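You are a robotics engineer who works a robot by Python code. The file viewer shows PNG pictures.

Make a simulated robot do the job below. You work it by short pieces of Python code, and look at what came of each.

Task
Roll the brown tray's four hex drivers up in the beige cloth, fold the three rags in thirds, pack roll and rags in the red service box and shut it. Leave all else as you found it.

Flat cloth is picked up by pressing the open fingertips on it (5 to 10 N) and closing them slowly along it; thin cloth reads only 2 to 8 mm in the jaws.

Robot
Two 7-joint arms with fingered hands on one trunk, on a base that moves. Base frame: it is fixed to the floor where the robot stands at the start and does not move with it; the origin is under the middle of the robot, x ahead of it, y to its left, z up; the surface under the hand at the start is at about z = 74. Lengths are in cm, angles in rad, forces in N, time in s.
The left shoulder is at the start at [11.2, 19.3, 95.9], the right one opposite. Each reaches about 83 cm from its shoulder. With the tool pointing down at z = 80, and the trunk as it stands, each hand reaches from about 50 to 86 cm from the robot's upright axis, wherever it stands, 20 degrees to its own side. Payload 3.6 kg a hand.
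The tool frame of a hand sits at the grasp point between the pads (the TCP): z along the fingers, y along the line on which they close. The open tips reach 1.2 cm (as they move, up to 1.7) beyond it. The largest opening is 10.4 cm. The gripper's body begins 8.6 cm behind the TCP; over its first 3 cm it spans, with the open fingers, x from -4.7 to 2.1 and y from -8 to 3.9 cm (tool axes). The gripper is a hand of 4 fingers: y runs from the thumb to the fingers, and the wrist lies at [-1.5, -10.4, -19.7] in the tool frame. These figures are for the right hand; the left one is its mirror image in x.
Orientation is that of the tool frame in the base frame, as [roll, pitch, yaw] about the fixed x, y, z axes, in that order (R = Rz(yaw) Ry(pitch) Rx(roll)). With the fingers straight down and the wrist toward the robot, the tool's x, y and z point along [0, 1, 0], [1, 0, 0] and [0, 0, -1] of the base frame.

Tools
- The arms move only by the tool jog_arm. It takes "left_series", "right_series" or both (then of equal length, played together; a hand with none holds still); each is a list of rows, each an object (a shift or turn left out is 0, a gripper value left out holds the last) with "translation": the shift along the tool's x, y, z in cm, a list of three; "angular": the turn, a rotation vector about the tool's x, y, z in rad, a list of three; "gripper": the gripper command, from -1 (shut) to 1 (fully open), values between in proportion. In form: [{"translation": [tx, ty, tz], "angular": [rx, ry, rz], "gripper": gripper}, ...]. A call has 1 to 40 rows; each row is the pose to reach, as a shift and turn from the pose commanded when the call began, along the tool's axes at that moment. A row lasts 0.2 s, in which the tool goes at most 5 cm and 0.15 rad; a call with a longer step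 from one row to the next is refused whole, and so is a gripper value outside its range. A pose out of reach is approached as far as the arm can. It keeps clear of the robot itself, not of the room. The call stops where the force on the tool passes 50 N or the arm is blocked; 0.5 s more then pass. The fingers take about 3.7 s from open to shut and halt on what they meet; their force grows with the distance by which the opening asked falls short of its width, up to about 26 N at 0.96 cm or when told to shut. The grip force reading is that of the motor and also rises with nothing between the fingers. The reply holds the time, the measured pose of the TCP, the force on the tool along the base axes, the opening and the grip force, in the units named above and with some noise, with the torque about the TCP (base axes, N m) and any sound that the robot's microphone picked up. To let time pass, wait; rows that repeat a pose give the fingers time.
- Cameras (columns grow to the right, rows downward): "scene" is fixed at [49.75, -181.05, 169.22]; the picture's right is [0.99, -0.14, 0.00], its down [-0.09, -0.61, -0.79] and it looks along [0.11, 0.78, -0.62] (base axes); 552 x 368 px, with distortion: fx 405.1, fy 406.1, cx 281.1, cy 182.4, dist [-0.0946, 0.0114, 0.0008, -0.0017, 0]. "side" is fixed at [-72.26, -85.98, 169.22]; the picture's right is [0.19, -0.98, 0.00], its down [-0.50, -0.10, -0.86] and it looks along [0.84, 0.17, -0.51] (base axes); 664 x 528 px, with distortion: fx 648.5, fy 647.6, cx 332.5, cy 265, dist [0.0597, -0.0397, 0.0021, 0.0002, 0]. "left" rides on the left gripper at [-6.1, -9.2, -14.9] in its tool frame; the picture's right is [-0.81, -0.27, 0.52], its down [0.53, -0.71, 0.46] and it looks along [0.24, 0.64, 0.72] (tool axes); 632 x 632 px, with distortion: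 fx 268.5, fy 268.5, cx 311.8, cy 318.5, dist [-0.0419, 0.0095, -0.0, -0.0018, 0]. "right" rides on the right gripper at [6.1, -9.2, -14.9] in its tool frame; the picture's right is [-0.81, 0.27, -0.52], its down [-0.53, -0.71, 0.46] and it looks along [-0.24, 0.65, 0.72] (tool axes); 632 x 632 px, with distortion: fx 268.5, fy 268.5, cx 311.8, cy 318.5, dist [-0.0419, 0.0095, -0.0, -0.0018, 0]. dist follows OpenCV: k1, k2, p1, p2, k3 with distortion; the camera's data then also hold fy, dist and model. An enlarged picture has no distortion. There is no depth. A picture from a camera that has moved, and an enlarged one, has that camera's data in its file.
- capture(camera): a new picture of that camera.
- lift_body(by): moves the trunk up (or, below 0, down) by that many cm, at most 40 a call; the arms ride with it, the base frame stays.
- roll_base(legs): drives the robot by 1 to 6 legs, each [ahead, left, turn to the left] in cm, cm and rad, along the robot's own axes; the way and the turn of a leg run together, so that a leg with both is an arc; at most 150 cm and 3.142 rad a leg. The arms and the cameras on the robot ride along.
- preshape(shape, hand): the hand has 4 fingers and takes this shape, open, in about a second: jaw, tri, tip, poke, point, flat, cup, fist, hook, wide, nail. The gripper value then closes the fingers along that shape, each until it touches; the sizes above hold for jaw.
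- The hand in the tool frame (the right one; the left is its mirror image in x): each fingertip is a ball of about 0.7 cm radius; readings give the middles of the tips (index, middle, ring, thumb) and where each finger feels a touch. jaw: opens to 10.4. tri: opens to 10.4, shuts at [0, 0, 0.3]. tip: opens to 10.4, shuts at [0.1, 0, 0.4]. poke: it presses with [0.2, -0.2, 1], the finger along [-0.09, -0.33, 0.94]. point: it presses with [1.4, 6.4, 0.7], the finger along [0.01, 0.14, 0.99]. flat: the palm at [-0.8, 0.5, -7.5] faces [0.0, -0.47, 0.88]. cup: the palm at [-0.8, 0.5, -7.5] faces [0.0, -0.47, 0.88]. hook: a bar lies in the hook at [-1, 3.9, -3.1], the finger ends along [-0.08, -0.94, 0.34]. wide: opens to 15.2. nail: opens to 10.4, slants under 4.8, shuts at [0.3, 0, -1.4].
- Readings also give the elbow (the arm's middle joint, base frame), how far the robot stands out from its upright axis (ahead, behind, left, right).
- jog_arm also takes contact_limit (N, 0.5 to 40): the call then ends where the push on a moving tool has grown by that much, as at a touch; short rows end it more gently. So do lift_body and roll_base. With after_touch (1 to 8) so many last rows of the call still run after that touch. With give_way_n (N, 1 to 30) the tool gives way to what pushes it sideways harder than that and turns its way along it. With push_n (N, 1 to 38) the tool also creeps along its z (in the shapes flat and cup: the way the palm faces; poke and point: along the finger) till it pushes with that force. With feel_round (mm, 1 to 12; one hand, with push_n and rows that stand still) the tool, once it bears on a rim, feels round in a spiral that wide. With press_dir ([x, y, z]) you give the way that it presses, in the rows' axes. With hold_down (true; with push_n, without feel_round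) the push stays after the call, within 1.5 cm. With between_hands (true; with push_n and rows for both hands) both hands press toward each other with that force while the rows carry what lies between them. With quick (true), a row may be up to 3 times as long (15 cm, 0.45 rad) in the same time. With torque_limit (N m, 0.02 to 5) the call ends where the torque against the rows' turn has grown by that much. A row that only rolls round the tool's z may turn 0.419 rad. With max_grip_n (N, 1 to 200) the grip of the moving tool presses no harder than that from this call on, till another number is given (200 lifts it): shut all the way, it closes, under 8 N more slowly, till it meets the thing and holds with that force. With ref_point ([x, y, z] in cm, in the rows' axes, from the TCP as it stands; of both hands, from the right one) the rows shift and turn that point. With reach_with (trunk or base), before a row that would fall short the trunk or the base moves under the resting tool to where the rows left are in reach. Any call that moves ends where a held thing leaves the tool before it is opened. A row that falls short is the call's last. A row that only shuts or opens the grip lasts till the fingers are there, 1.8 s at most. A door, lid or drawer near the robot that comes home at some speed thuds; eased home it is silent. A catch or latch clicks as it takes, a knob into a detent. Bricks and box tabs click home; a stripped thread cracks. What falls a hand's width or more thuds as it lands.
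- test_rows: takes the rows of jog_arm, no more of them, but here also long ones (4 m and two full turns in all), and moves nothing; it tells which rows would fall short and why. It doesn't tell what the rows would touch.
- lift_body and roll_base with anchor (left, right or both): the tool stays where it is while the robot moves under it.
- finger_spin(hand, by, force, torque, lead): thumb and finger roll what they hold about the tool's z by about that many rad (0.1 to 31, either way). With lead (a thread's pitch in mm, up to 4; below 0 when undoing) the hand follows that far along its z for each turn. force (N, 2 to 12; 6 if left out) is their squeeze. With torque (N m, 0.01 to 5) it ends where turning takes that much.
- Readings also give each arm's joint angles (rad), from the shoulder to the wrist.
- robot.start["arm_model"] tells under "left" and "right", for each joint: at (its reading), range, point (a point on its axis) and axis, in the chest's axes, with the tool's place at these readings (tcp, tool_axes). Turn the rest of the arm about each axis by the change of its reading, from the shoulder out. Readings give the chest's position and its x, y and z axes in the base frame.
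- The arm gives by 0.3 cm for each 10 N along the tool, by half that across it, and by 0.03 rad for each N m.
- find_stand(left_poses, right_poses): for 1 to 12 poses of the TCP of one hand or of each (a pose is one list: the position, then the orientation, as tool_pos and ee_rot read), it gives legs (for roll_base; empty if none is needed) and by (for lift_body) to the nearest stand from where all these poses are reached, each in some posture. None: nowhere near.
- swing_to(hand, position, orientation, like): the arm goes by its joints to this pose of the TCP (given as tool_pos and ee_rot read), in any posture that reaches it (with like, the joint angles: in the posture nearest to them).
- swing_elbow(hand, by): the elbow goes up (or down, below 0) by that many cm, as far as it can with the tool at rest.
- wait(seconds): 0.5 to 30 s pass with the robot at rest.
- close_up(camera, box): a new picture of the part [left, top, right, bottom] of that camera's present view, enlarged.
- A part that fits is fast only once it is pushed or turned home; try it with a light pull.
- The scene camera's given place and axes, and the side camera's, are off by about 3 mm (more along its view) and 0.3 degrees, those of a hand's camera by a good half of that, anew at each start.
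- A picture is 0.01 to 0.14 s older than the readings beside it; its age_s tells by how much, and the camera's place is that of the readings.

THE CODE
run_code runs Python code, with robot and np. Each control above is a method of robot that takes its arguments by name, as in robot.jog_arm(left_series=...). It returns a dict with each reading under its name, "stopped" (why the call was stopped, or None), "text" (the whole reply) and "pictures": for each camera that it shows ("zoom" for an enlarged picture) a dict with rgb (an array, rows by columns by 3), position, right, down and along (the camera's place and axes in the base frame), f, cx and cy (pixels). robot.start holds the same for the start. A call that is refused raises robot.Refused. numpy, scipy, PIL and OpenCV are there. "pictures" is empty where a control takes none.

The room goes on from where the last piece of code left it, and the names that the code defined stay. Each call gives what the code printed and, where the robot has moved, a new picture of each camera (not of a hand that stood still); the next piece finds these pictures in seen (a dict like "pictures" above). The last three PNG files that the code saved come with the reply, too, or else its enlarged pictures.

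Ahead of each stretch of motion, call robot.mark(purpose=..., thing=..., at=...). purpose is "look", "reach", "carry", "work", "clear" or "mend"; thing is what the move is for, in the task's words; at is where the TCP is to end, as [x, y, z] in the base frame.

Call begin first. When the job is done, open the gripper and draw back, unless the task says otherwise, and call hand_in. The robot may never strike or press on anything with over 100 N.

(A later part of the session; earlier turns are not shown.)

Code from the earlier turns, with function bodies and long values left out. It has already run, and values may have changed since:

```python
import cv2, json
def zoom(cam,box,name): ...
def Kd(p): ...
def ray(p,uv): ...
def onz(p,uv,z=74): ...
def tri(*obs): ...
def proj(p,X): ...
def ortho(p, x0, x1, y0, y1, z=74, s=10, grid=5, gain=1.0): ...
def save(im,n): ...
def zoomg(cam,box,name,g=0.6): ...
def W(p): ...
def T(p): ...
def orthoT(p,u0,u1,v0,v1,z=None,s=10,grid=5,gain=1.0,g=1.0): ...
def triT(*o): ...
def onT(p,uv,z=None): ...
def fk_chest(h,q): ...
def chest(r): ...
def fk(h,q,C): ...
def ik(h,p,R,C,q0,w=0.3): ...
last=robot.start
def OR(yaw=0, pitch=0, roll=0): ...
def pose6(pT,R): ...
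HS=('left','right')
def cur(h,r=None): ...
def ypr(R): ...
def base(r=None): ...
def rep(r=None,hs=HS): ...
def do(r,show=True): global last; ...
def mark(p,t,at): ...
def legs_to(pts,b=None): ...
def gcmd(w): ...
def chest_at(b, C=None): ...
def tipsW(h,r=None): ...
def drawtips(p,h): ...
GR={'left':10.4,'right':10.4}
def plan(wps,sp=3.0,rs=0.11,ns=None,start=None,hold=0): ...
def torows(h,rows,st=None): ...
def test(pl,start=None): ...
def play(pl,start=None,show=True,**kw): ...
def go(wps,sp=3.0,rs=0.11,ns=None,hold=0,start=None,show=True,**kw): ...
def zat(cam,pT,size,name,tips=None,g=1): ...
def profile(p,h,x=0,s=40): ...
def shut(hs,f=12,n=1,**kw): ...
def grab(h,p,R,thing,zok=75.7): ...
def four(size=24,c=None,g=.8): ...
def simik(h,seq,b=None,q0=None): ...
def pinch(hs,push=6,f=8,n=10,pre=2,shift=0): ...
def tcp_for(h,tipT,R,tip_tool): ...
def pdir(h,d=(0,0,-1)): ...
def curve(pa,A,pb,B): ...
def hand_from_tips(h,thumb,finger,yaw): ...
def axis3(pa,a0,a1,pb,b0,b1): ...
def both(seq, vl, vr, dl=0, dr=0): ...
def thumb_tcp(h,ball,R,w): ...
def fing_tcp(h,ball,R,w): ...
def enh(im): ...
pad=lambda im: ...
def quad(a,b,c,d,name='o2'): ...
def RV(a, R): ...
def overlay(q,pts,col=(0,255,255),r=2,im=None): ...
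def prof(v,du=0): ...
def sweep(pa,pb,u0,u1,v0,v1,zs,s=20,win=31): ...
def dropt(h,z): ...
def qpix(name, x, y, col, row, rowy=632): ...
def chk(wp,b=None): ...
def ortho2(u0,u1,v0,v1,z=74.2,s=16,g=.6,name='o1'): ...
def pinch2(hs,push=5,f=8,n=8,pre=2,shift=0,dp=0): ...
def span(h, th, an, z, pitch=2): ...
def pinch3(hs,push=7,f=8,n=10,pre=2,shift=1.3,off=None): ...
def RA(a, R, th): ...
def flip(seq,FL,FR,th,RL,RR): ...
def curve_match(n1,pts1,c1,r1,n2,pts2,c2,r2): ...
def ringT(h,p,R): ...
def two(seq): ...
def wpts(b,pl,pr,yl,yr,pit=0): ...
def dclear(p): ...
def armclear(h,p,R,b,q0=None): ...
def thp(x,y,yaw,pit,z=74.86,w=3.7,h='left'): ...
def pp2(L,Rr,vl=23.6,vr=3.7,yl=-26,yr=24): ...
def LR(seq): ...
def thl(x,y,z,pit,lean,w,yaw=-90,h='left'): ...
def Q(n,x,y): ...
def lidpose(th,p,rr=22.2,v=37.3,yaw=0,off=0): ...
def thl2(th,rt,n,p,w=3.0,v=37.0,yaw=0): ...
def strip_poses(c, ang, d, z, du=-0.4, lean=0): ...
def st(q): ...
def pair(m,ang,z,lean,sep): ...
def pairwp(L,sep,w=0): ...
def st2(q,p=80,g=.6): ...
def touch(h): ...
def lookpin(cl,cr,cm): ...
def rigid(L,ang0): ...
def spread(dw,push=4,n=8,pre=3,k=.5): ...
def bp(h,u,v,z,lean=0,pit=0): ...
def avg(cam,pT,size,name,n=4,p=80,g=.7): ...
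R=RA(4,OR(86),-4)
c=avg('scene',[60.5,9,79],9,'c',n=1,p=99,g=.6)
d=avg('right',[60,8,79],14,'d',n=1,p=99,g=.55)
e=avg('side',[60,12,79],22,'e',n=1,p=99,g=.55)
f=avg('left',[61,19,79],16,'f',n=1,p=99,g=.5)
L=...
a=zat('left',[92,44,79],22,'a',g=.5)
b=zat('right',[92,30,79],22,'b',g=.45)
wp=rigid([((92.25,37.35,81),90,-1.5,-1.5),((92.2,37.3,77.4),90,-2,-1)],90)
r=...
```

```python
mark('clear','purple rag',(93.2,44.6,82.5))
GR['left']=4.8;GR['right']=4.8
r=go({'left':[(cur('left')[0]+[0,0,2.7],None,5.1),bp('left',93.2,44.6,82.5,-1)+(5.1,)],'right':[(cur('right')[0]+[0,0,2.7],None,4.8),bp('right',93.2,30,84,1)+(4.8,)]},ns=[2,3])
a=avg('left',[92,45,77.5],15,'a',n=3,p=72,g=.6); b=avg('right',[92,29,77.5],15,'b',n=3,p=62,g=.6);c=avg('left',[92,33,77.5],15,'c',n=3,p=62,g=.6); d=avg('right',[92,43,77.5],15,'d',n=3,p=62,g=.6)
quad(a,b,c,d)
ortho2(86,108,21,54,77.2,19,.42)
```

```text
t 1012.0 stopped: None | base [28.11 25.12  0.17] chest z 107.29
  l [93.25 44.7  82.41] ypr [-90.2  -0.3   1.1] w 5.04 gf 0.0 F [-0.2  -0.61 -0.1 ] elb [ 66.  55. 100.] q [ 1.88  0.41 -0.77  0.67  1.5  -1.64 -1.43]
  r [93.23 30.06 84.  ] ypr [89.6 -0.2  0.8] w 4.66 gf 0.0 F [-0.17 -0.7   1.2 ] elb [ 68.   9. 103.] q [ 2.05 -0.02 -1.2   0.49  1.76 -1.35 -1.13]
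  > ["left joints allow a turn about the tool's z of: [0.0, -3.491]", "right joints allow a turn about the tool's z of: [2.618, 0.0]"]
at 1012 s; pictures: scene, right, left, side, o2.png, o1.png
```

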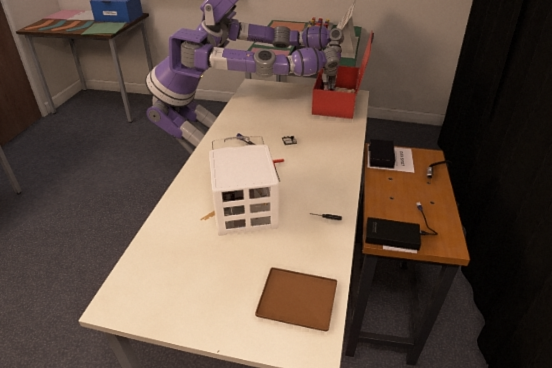

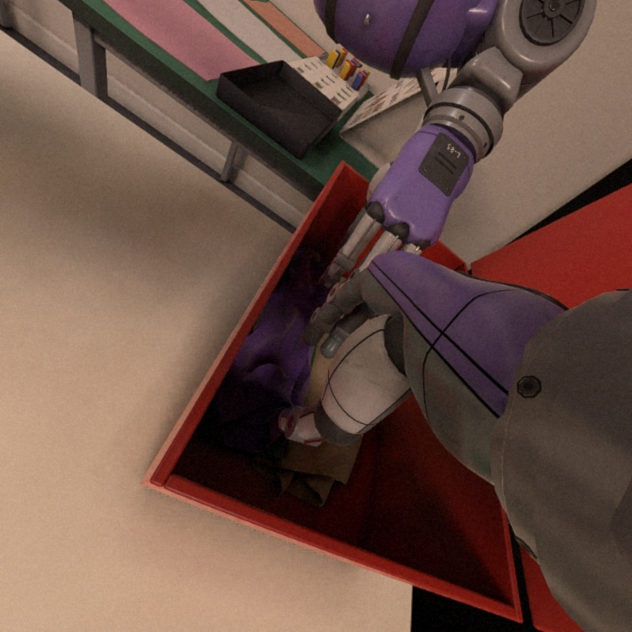

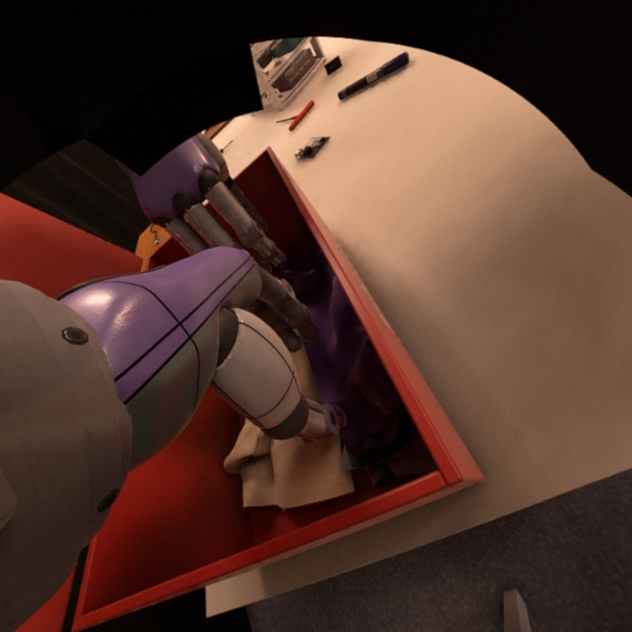

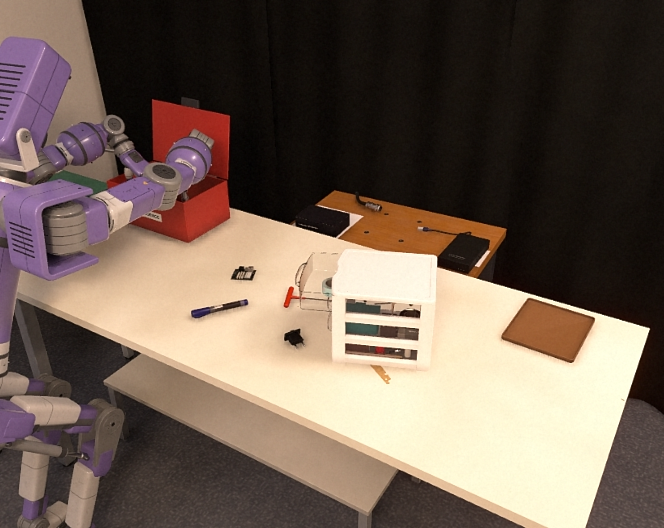

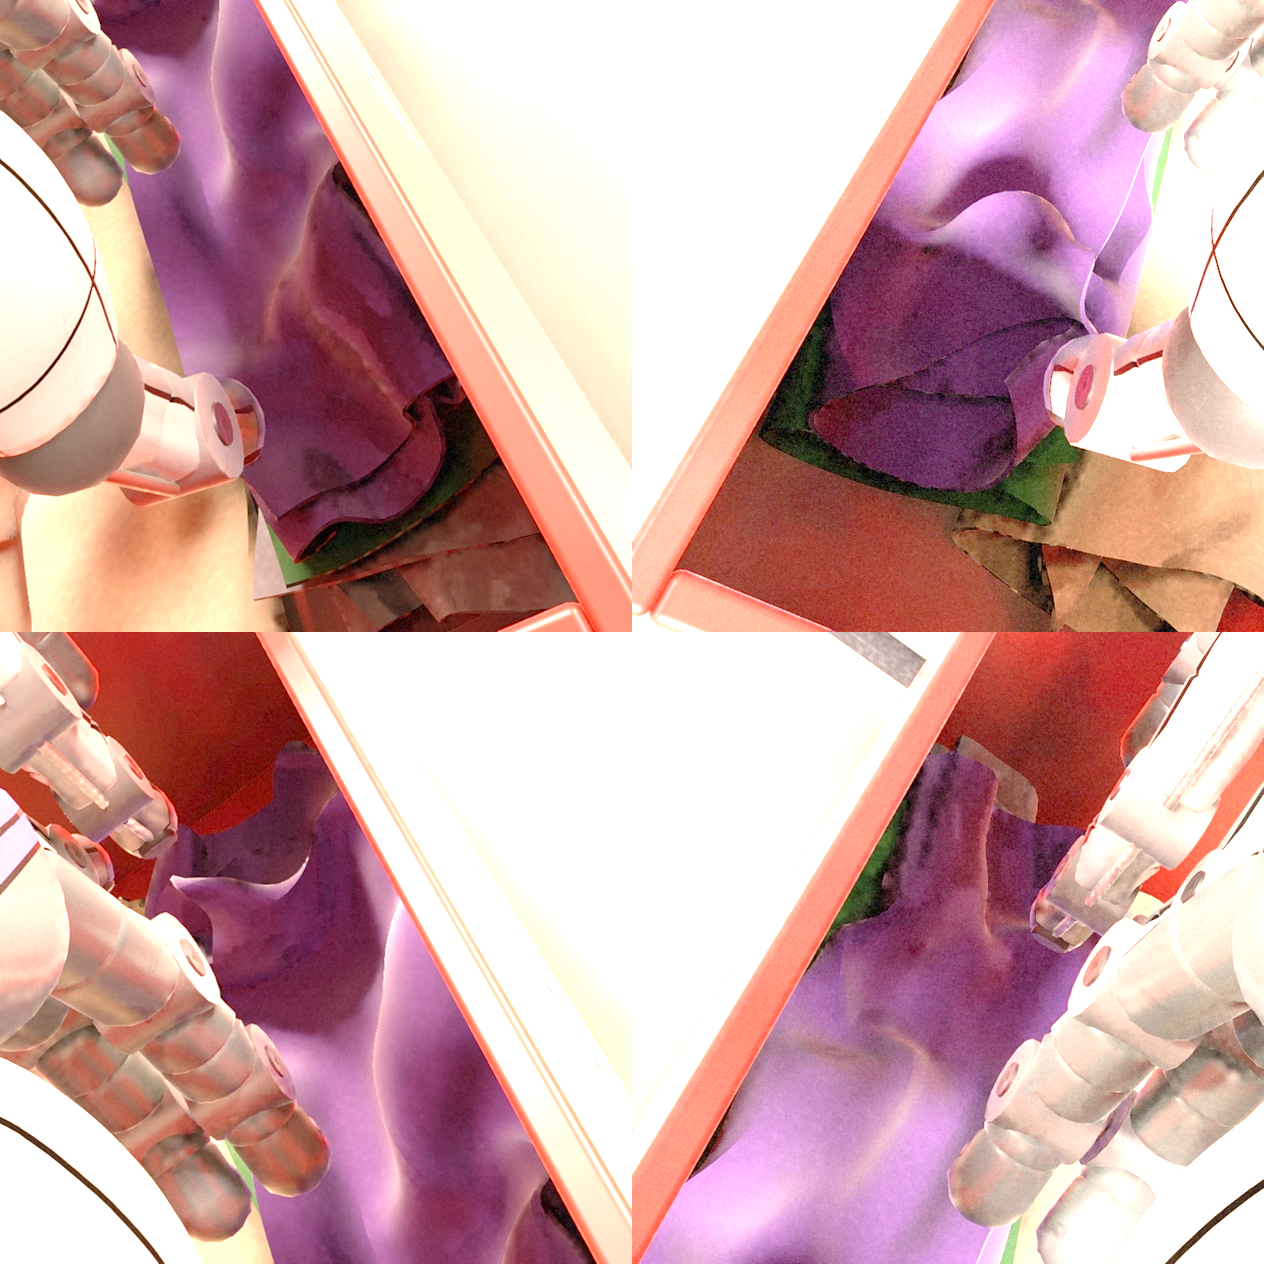

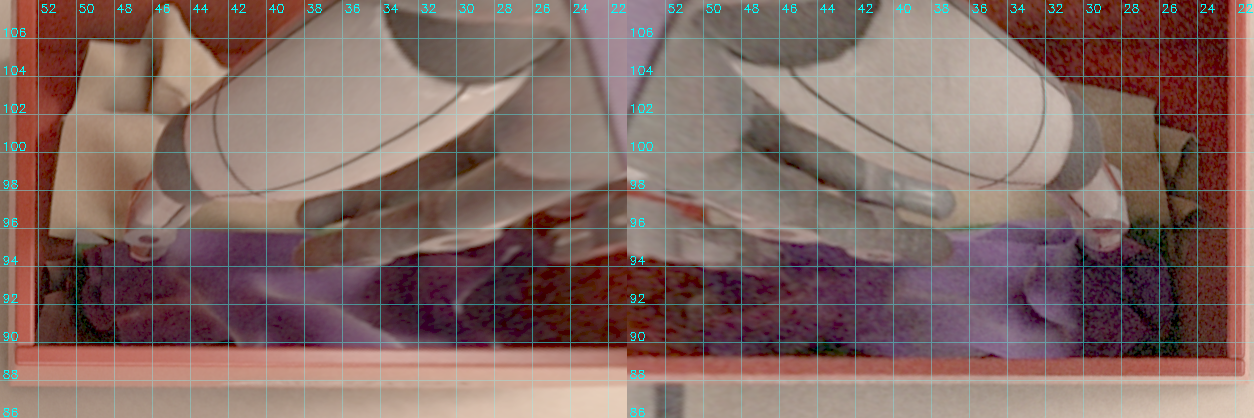

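```python
for nm,x,y,z in [('near corner',812,420,77.6),('top edge',890,382,78),('top edge',960,345,77.5),('top edge',1030,322,77.5),('top corner',1085,330,77.8),('inner',945,398,77.5),('inner',1010,400,77.3),('far fold',1005,385,78),('far fold end',1000,480,77.3),('bottom',900,475,76.8),('ridge',945,222,78.3),('ridge',1010,190,79.2),('ridge',1085,250,78.6),('foot',1000,265,77.6),('inner foot',1010,155,77.6)]:
    print(nm,onT(*Q('b',x,y),z=z))
print(triT(Q('b',1010,190),Q('c',270,885)),triT(Q('b',1085,250),Q('c',172,878)))
for nm,x,y,z in [('L far corner',277,515,77.5),('L edge',410,425,77.3),('L near',455,378,78),('L bottom',300,560,77),('L near edge',340,170,77.8)]:
    print(nm,onT(*Q('a',x,y),z=z))
print(triT(Q('a',450,380),Q('d',925,757)))
```

```text
near corner [90.14 25.56 77.6 ]
top edge [91.23 26.81 78.  ]
top edge [92.46 28.39 77.5 ]
top edge [93.88 29.68 77.5 ]
top corner [95.25 30.04 77.8 ]
inner [92.64 27.16 77.5 ]
inner [94.2  27.82 77.3 ]
far fold [93.73 27.86 78.  ]
far fold end [94.67 26.13 77.3 ]
bottom [92.57 25.46 76.8 ]
ridge [90.69 30.58 78.3 ]
ridge [91.64 31.72 79.2 ]
ridge [94.22 31.59 78.6 ]
foot [92.55 30.59 77.6 ]
inner foot [91.58 33.5  77.6 ]
(array([91.81, 31.84, 79.02]), array([0.13, 0.13])) (array([93.75, 30.81, 80.15]), array([0.04, 0.04]))
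L far corner [94.71 48.71 77.5 ]
L edge [91.13 48.24 77.3 ]
L near [89.67 48.02 78.  ]
L bottom [94.76 49.62 77.  ]
L near edge [89.74 42.18 77.8 ]
(array([89.48, 48.  , 77.99]), array([0.31, 0.31]))
at 1012 s; pictures: none, as the robot has not moved
```

```python
wp={'left':[bp('left',93.3,46,87,0)+(4.6,),((93.8,46.5,92.5),OR(-65),4.0),((94.6,46,95),OR(-25),3.6)],
    'right':[bp('right',92.9,30.8,83,-1)+(4.3,),bp('right',92.3,32.3,80.6,-2,-1)+(3.9,),bp('right',92.3,32.3,77.7,-2,-1)+(3.9,)]}
chk(wp)
mark('work','purple rag',(92.3,30.8,77.1))
r=go(wp,ns=[3,4,6])
print(touch('right'),T(tipsW('right')))
a=avg('left',[92,31,77.5],13,'a',n=2,p=70,g=.6)
if not r['stopped'] and abs(T(last['right_ft_force'])[1])<3:
    r=spread({'right':3.0},push=4.5,pre=3,n=8)
    print(touch('right'),T(tipsW('right')),T(last['right_wrist_torque']))
b=avg('left',[92,31,77.5],13,'b',n=2,p=70,g=.6)
save(np.hstack([a['im'],b['im']]),'o2')
```

```text
l [93.3 46.  87. ] [-90.  -0.   0.] q [ 1.98  0.41 -0.77  0.58  1.51 -1.73 -1.43] err 0.0 0.00 elb [ 66.  55. 103.] wr [ 95.  56. 107.]
  l [93.8 46.5 92.5] [-65.  -0.   0.] q [ 1.92  0.56 -0.7   0.99  1.45 -1.6  -0.83] err 0.0 0.00 elb [ 64.  59. 101.] wr [ 91.  57. 112.]
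  l [94.6 46.  95. ] [-25.  -0.   0.] q [ 1.85  0.62 -0.67  1.37  1.07 -1.52  0.03] err 0.0 0.00 elb [ 63.  61. 100.] wr [ 86.  52. 115.]
  r [92.9 30.8 83. ] [90. -0. -1.] q [ 2.01  0.03 -1.21  0.61  1.74 -1.29 -1.09] err 0.0 0.00 elb [ 68.   8. 102.] wr [ 94.  20. 103.]
  r [92.3 32.3 80.6] [90. -1. -2.] q [ 1.97  0.01 -1.24  0.65  1.7  -1.23 -1.06] err 0.0 0.00 elb [ 68.   8. 101.] wr [ 93.  22. 101.]
  r [92.3 32.3 77.7] [90. -1. -2.] q [ 1.93 -0.01 -1.24  0.6   1.7  -1.2  -1.11] err 0.0 0.00 elb [68.  9. 99.] wr [93. 22. 98.]
t 1014.9 stopped: None | base [28.11 25.12  0.17] chest z 107.24
  l [94.63 46.07 94.98] ypr [-25.    0.3  -0.2] w 3.62 gf 0.1 F [-0.35 -0.77  0.  ] elb [ 62.  62. 101.] q [ 1.89  0.66 -0.76  1.37  1.13 -1.46  0.06]
  r [92.28 32.28 77.73] ypr [90.2 -0.8 -1.9] w 3.79 gf 0.1 F [-0.4  -0.36  2.1 ] elb [68.  9. 99.] q [ 1.93 -0.01 -1.22  0.59  1.68 -1.21 -1.12]
  > ["left joints allow a turn about the tool's z of: [1.047, -2.269]", "right joints allow a turn about the tool's z of: [2.443, 0.0]"]
[] [[91.78 34.93 77.24]
 [93.42 34.96 77.38]
 [94.98 35.03 77.66]
 [92.34 29.55 77.4 ]]
t 1017.6 stopped: None | base [28.11 25.12  0.17] chest z 107.24
  r [92.36 30.71 77.03] ypr [90.2 -0.8 -1.9] w 7.06 gf 0.1 F [-0.72 -0.37  2.  ] elb [68.  7. 99.] q [ 1.91  0.03 -1.21  0.63  1.68 -1.21 -1.13]
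  > ["right joints allow a turn about the tool's z of: [2.618, 0.0]"]
[] [[91.82 34.87 76.55]
 [93.45 34.92 76.55]
 [95.18 35.09 77.11]
 [92.33 26.52 76.74]] [ 0.   -0.03  0.01]
at 1018 s; pictures: scene, right, left, side, o2.png
```

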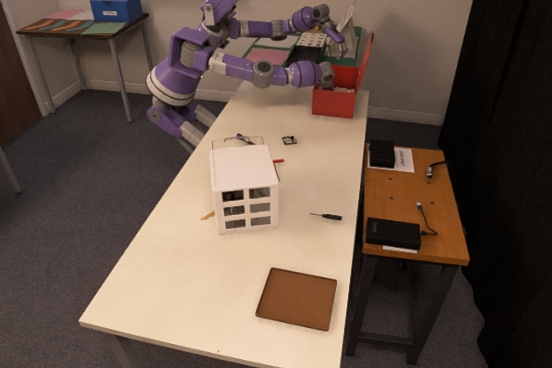

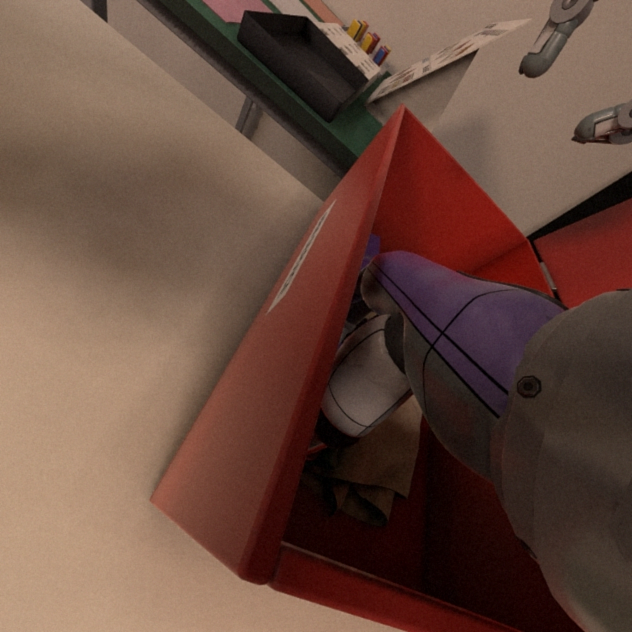

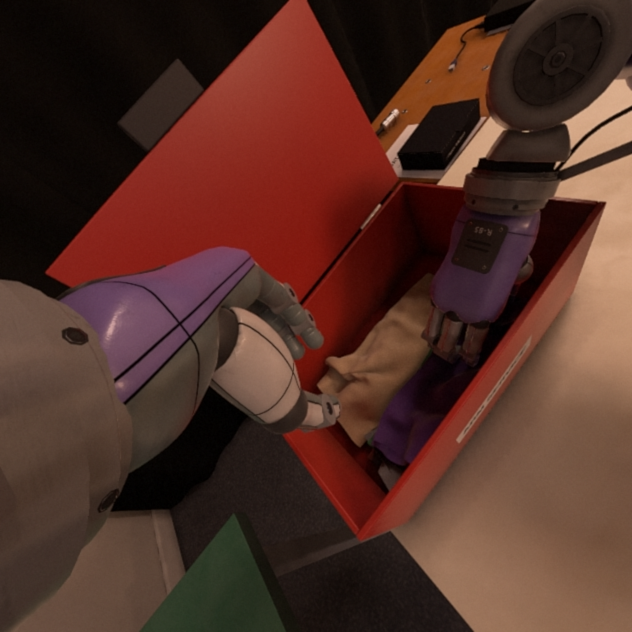

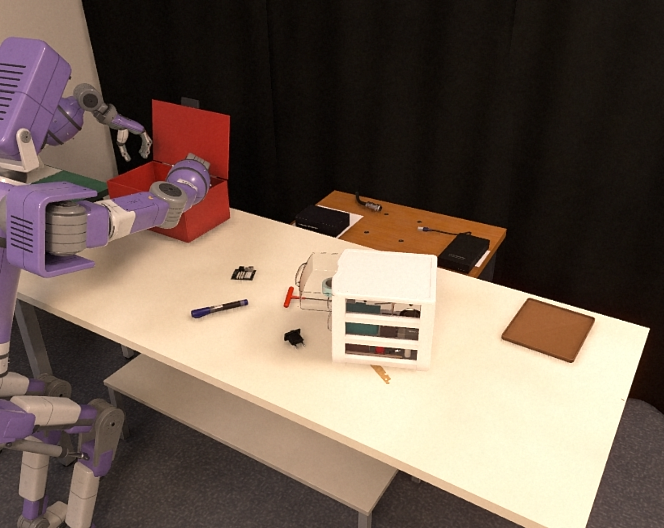

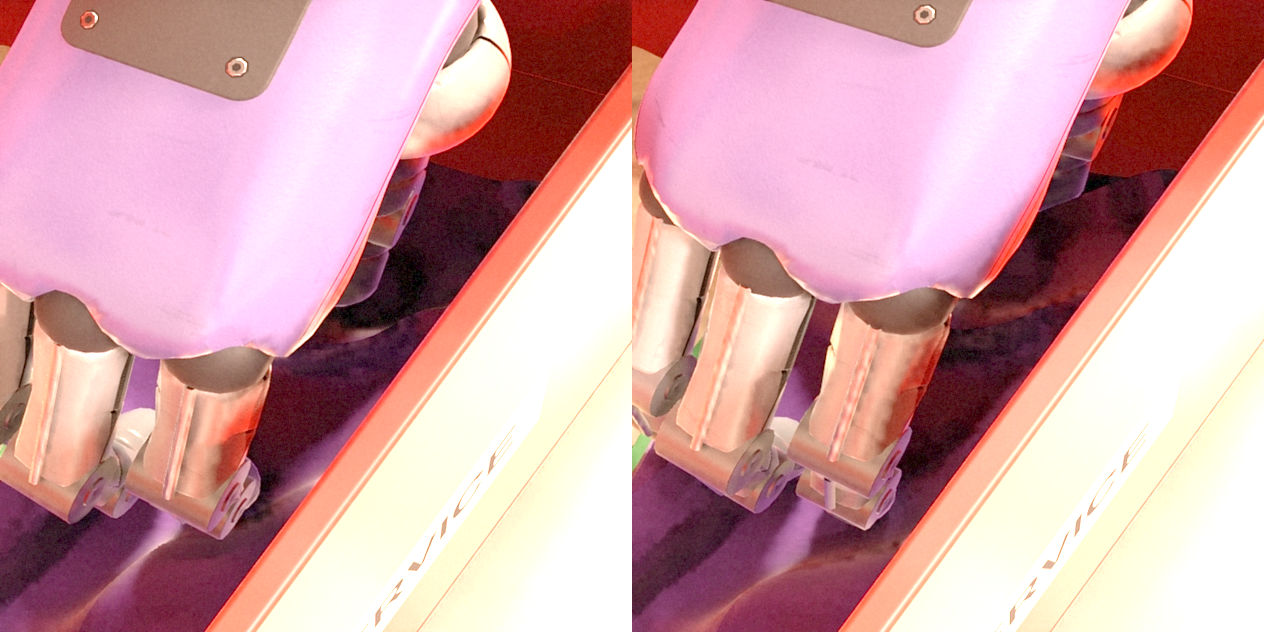

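```python
mark('clear','purple rag',(92.5,28.5,92))
GR['right']=7.1
r=go({'right':[(cur('right')[0]+[0,0,3],None,7.1),bp('right',92.8,28.8,92,2)+(7.1,)]},ns=[2,5])
a=avg('left',[96,38,77],32,'a',n=3,p=80,g=.55); b=avg('right',[92,29,77.5],14,'b',n=3,p=62,g=.6);c=avg('left',[92,46,77.5],13,'c',n=3,p=70,g=.6); d=avg('right',[94,37,77.5],28,'d',n=3,p=75,g=.55)
quad(a,b,c,d)
ortho2(86,108,21,54,77.2,19,.42)
```

```text
t 1019.4 stopped: None | base [28.11 25.12  0.17] chest z 107.25
  r [92.66 28.9  92.  ] ypr [90.1  0.1  1.9] w 7.09 gf 0.0 F [-0.11 -0.57  1.  ] elb [ 68.   8. 107.] q [ 2.15  0.01 -1.09  0.53  1.72 -1.5  -1.05]
  > ["right joints allow a turn about the tool's z of: [2.618, 0.0]"]
at 1019 s; pictures: scene, right, side, o2.png, o1.png
```

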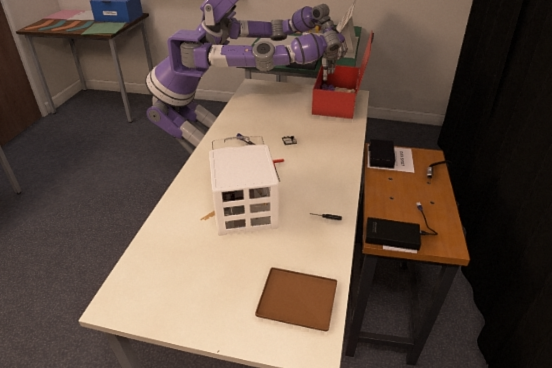

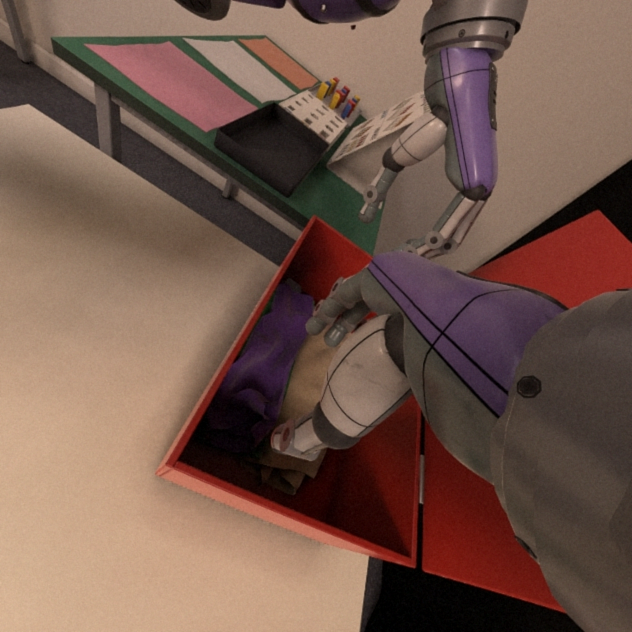

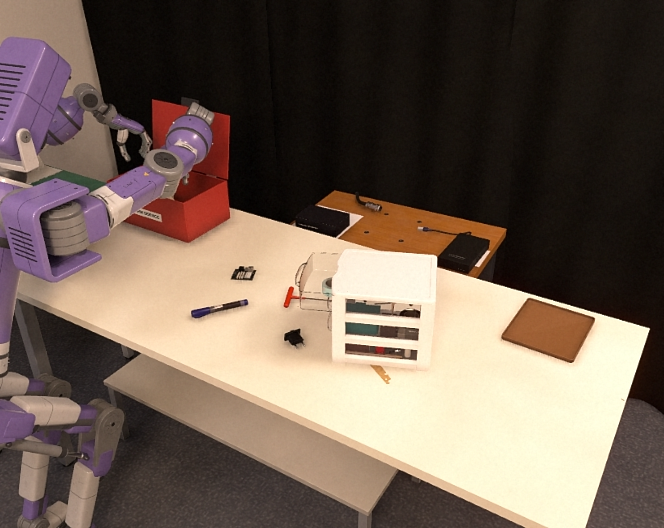

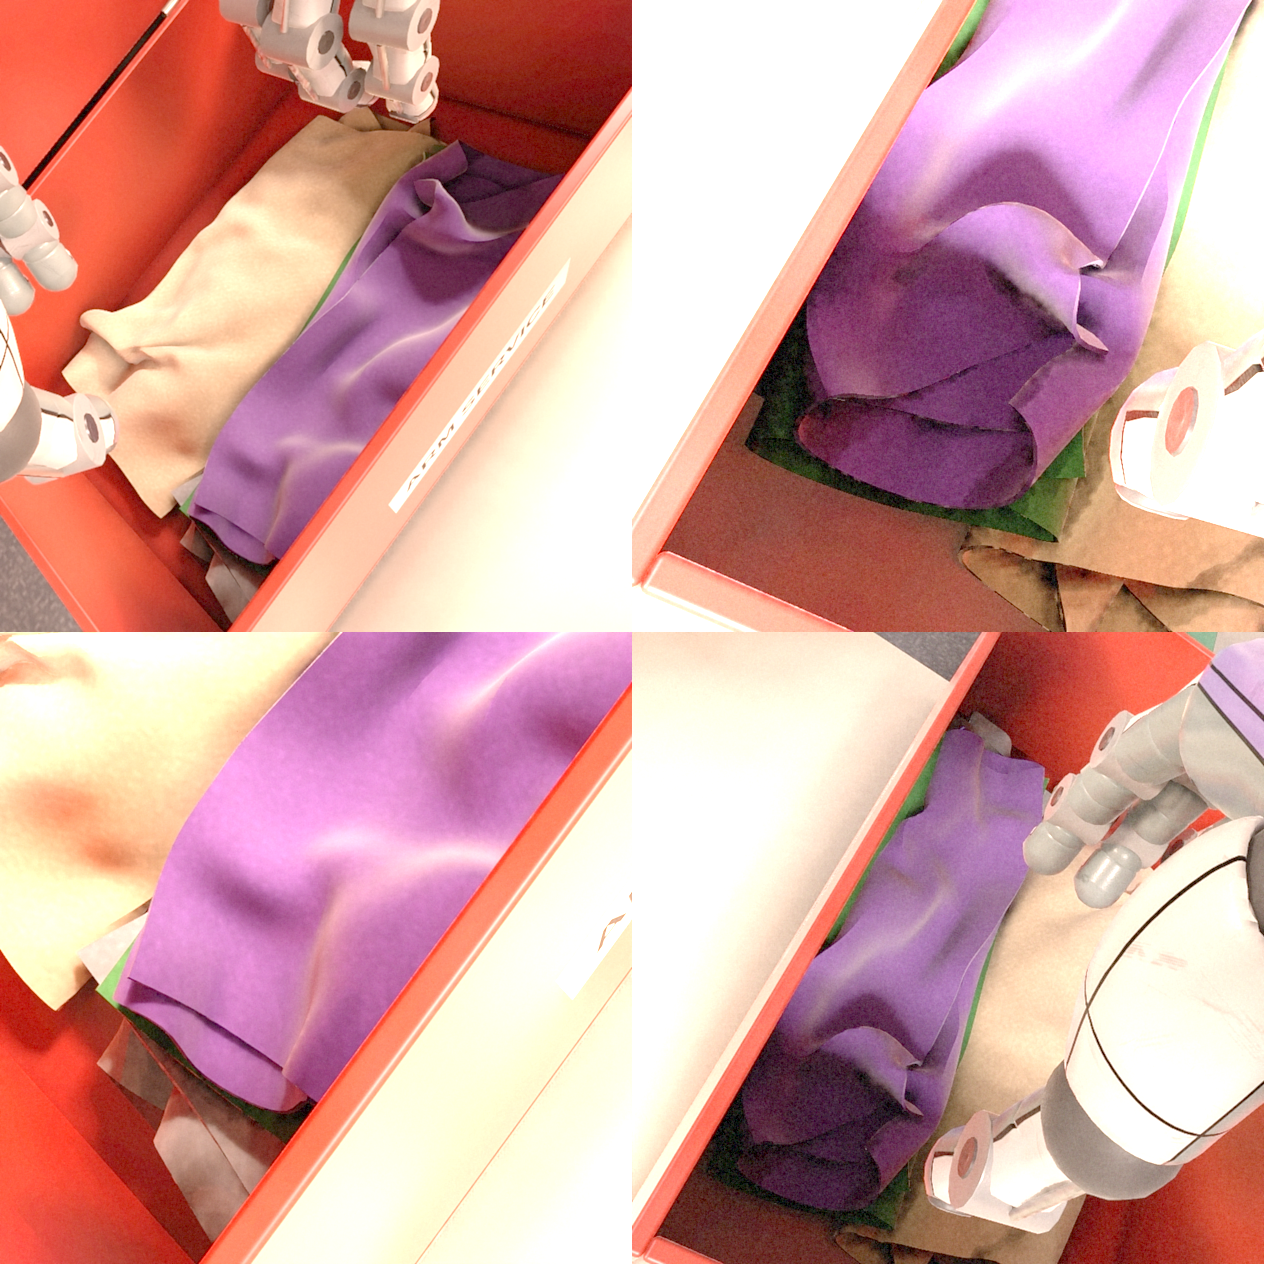

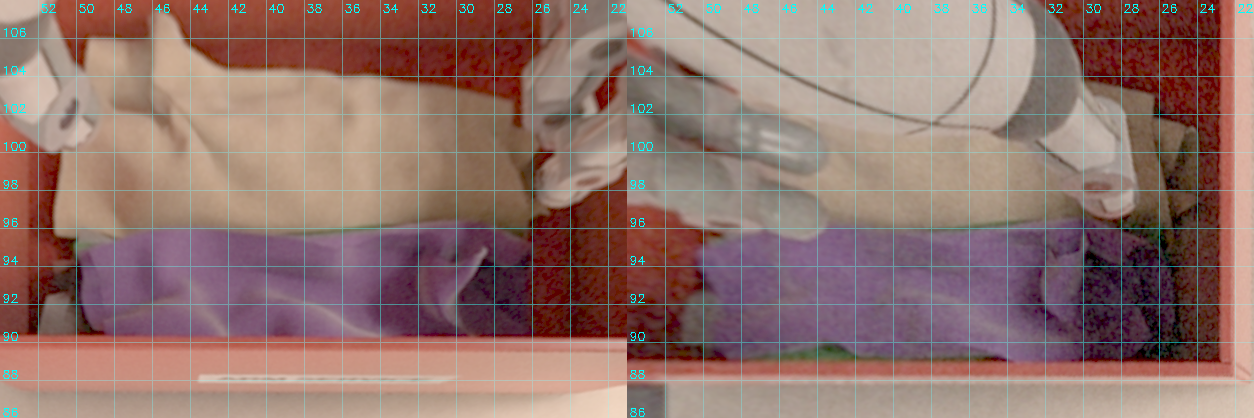

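```python
a=avg('left',[93,30,78],9,'a',n=4,p=85,g=.6); b=avg('right',[93,30,78],9,'b',n=4,p=80,g=.6)
im=np.hstack([a['im'],b['im']]);save(im,'o2')
```

```text
at 1019 s; pictures: o2.png
```

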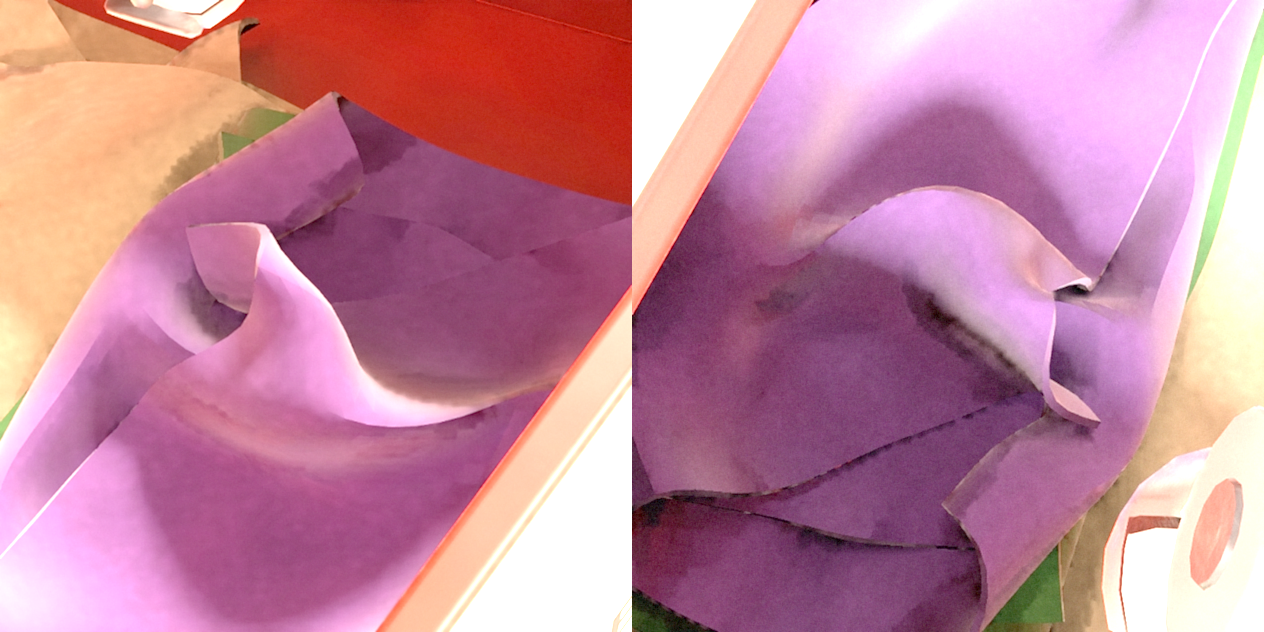

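```python
for nm,A_,B_ in [('corner',(188,227),(1100,423)),('crest at edge',(263,226),(1054,292)),('inner kink',(362,187),(943,505)),('far fold end',(335,95),(985,600)),('edge cross',(500,262),(755,512)),('valley edge',(247,312),(1088,288))]:
    print(nm,triT(Q('a',*A_),Q('b',*B_)))
curve_match('b',[(860,215),(935,187),(1000,205),(1050,255)],1,0,'a',[(555,385),(480,410),(420,425),(380,400),(350,345),(320,295),(263,226)],0,0)
```

```text
corner (array([95.37, 29.46, 78.31]), array([0.16, 0.16]))
crest at edge (array([93.6 , 30.06, 80.43]), array([0.01, 0.01]))
inner kink (array([93.81, 27.65, 77.86]), array([0.16, 0.16]))
far fold end (array([94.73, 26.65, 78.45]), array([0.15, 0.15]))
edge cross (array([91.99, 27.04, 75.85]), array([0.04, 0.04]))
valley edge (array([93.93, 30.77, 79.14]), array([0.42, 0.42]))
(860, 215) [([91.1, 30.8, 77.7], 0.01)]
(935, 187) [([91.7, 31.1, 79.2], 0.01)]
(1000, 205) [([92.4, 30.8, 80.5], 0.01)]
(1050, 255) [([93.3, 30.4, 80.8], 0.01)]
at 1019 s; pictures: none, as the robot has not moved
```

```python
mark('work','purple rag',(93.2,30.5,77))
r=go({'right':[bp('right',93.2,31.7,82.5,-2,1)+(4.2,),bp('right',93.2,31.9,77.6,-3,1)+(4.2,)]},ns=[5,4])
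print(touch('right'),T(tipsW('right')))
a=avg('left',[93,30,77.5],13,'a',n=2,p=70,g=.6)
if not r['stopped'] and abs(T(last['right_ft_force'])[1])<3:
    w=GR['right'];n=8;d=2.7
    rows=[{'translation':[0,0,0]}]*4+[{'gripper':gcmd(w+d*(i+1)/n),'translation':[0,-d/2*(i+1)/n,0]} for i in range(n)]
    r=robot.jog_arm(right_series=rows,push_n=6);do(r,False);GR['right']=w+d;rep(last,('right',))
    print(touch('right'),T(tipsW('right')),T(last['right_wrist_torque']))
b=avg('left',[93,30,77.5],13,'b',n=2,p=70,g=.6)
save(np.hstack([a['im'],b['im']]),'o2')
```

```text
t 1021.6 stopped: None | base [28.11 25.12  0.17] chest z 107.34
  r [93.26 31.84 77.6 ] ypr [90.1  0.9 -2.7] w 4.14 gf 0.1 F [-0.12 -0.26  1.7 ] elb [67. 10. 99.] q [ 1.92 -0.04 -1.15  0.51  1.66 -1.22 -1.2 ]
  > ["right joints allow a turn about the tool's z of: [2.443, 0.0]"]
[] [[92.67 34.69 77.19]
 [94.37 34.65 77.31]
 [96.04 34.7  77.85]
 [93.28 29.   77.27]]
t 1024.5 stopped: None | base [28.11 25.12  0.17] chest z 107.34
  r [93.33 30.45 76.65] ypr [90.   1.  -2.7] w 6.95 gf 0.0 F [-0.46 -0.49  4.  ] elb [67.  8. 99.] q [ 1.89  0.   -1.14  0.54  1.65 -1.21 -1.22]
  > ["right joints allow a turn about the tool's z of: [2.618, 0.0]"]
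[] [[92.65 34.69 76.3 ]
 [94.49 34.98 76.44]
 [96.05 34.81 76.87]
 [93.37 26.26 76.28]] [ 0.06 -0.02  0.02]
at 1024 s; pictures: scene, right, side, o2.png
```

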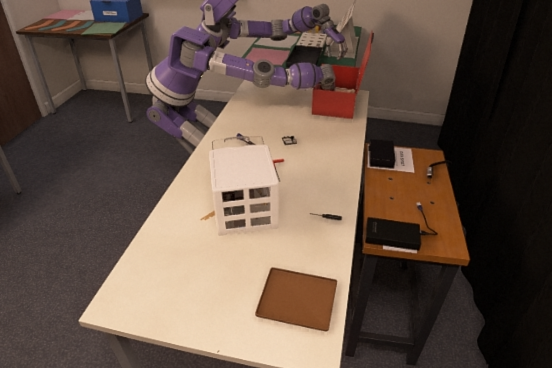

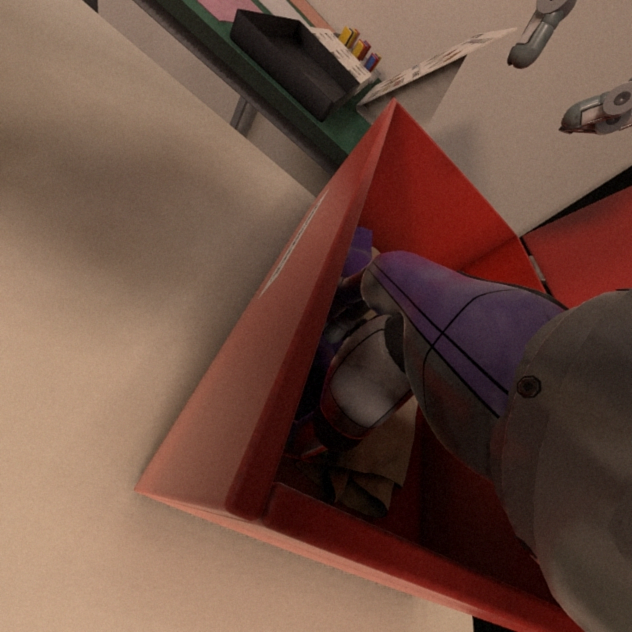

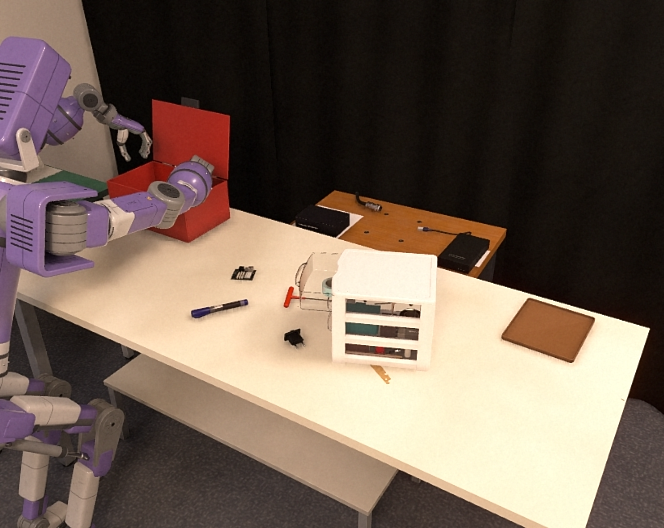

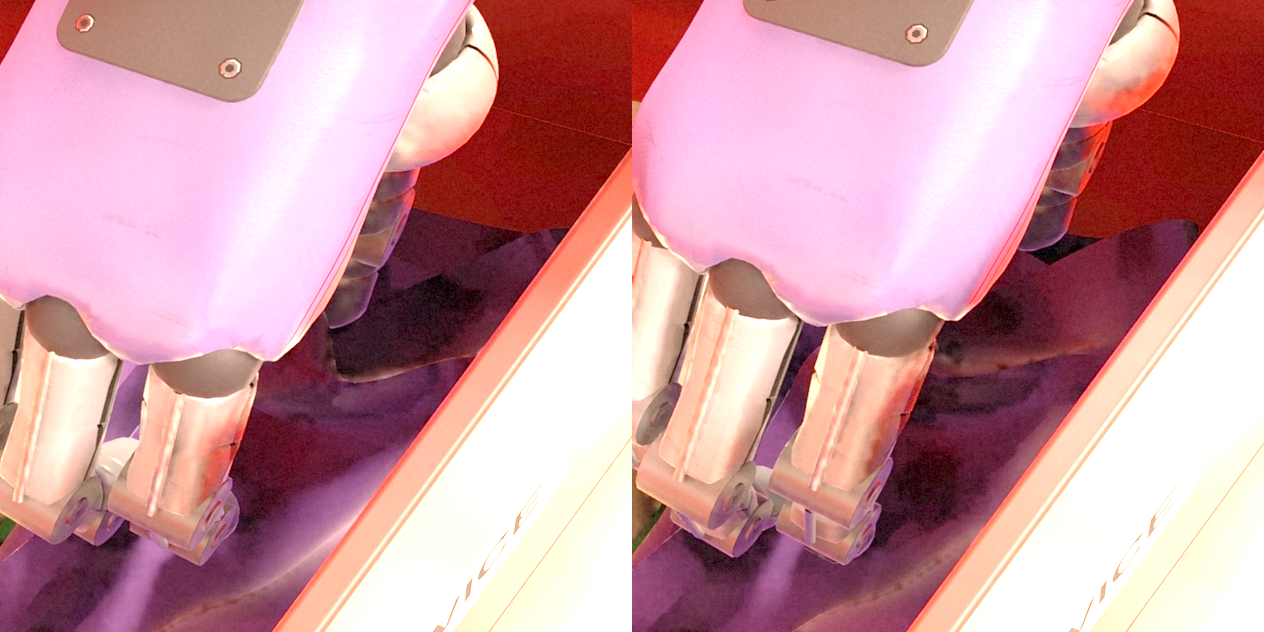

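```python
a=avg('right',[93.5,29,77],12,'a',n=5,p=60,g=.6);b=avg('left',[92,28,77],7,'b',n=5,p=62,g=.6)
save(np.hstack([a['im'],b['im']]),'o2')
```

```text
at 1024 s; pictures: o2.png
```

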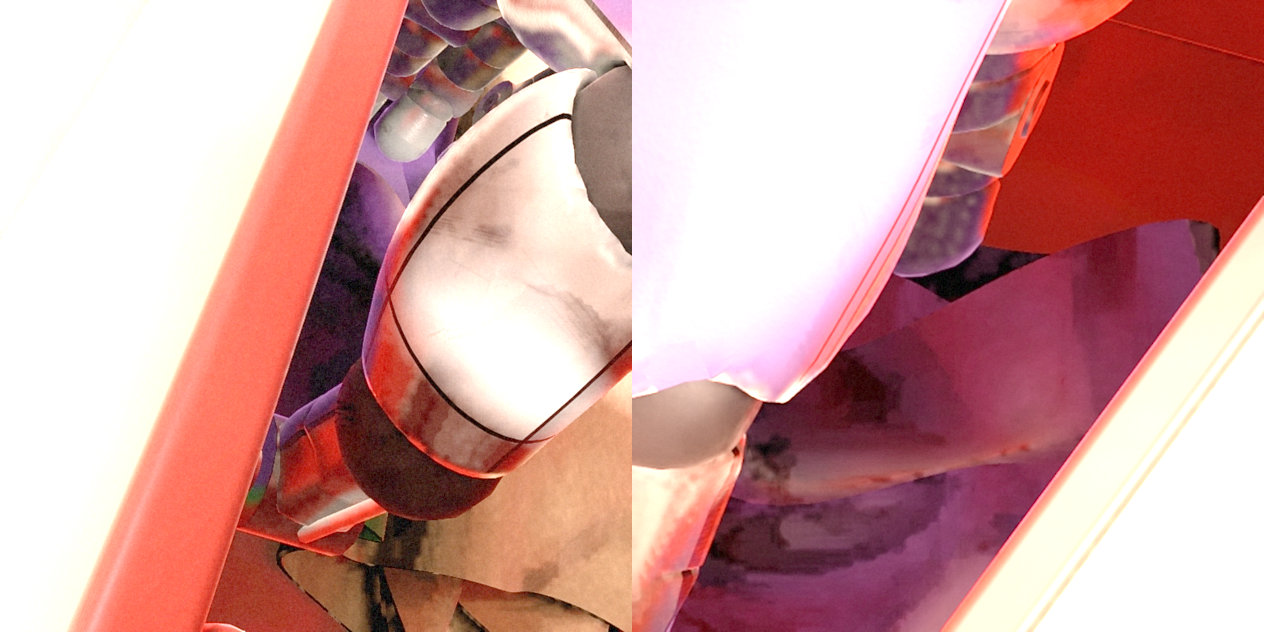

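```python
mark('clear','purple rag',(93,28.8,89))
GR['right']=7
r=go({'right':[(cur('right')[0]+[0,0,4],None,7.0),bp('right',93,28.8,89,2)+(7.0,)]},ns=[3,3])
a=avg('left',[93,29,78],10,'a',n=4,p=85,g=.6); b=avg('right',[93,29,78],10,'b',n=4,p=75,g=.6)
save(np.hstack([a['im'],b['im']]),'o2')
```

```text
t 1026.2 stopped: None | base [28.11 25.12  0.17] chest z 107.33
  r [92.92 28.91 88.9 ] ypr [90.  -0.1  1.6] w 6.82 gf 0.1 F [ 0.07 -0.19  0.8 ] elb [ 68.   8. 105.] q [ 2.09  0.01 -1.06  0.55  1.66 -1.46 -1.07]
  > ["right joints allow a turn about the tool's z of: [2.618, 0.0]"]
at 1026 s; pictures: scene, right, side, o2.png
```

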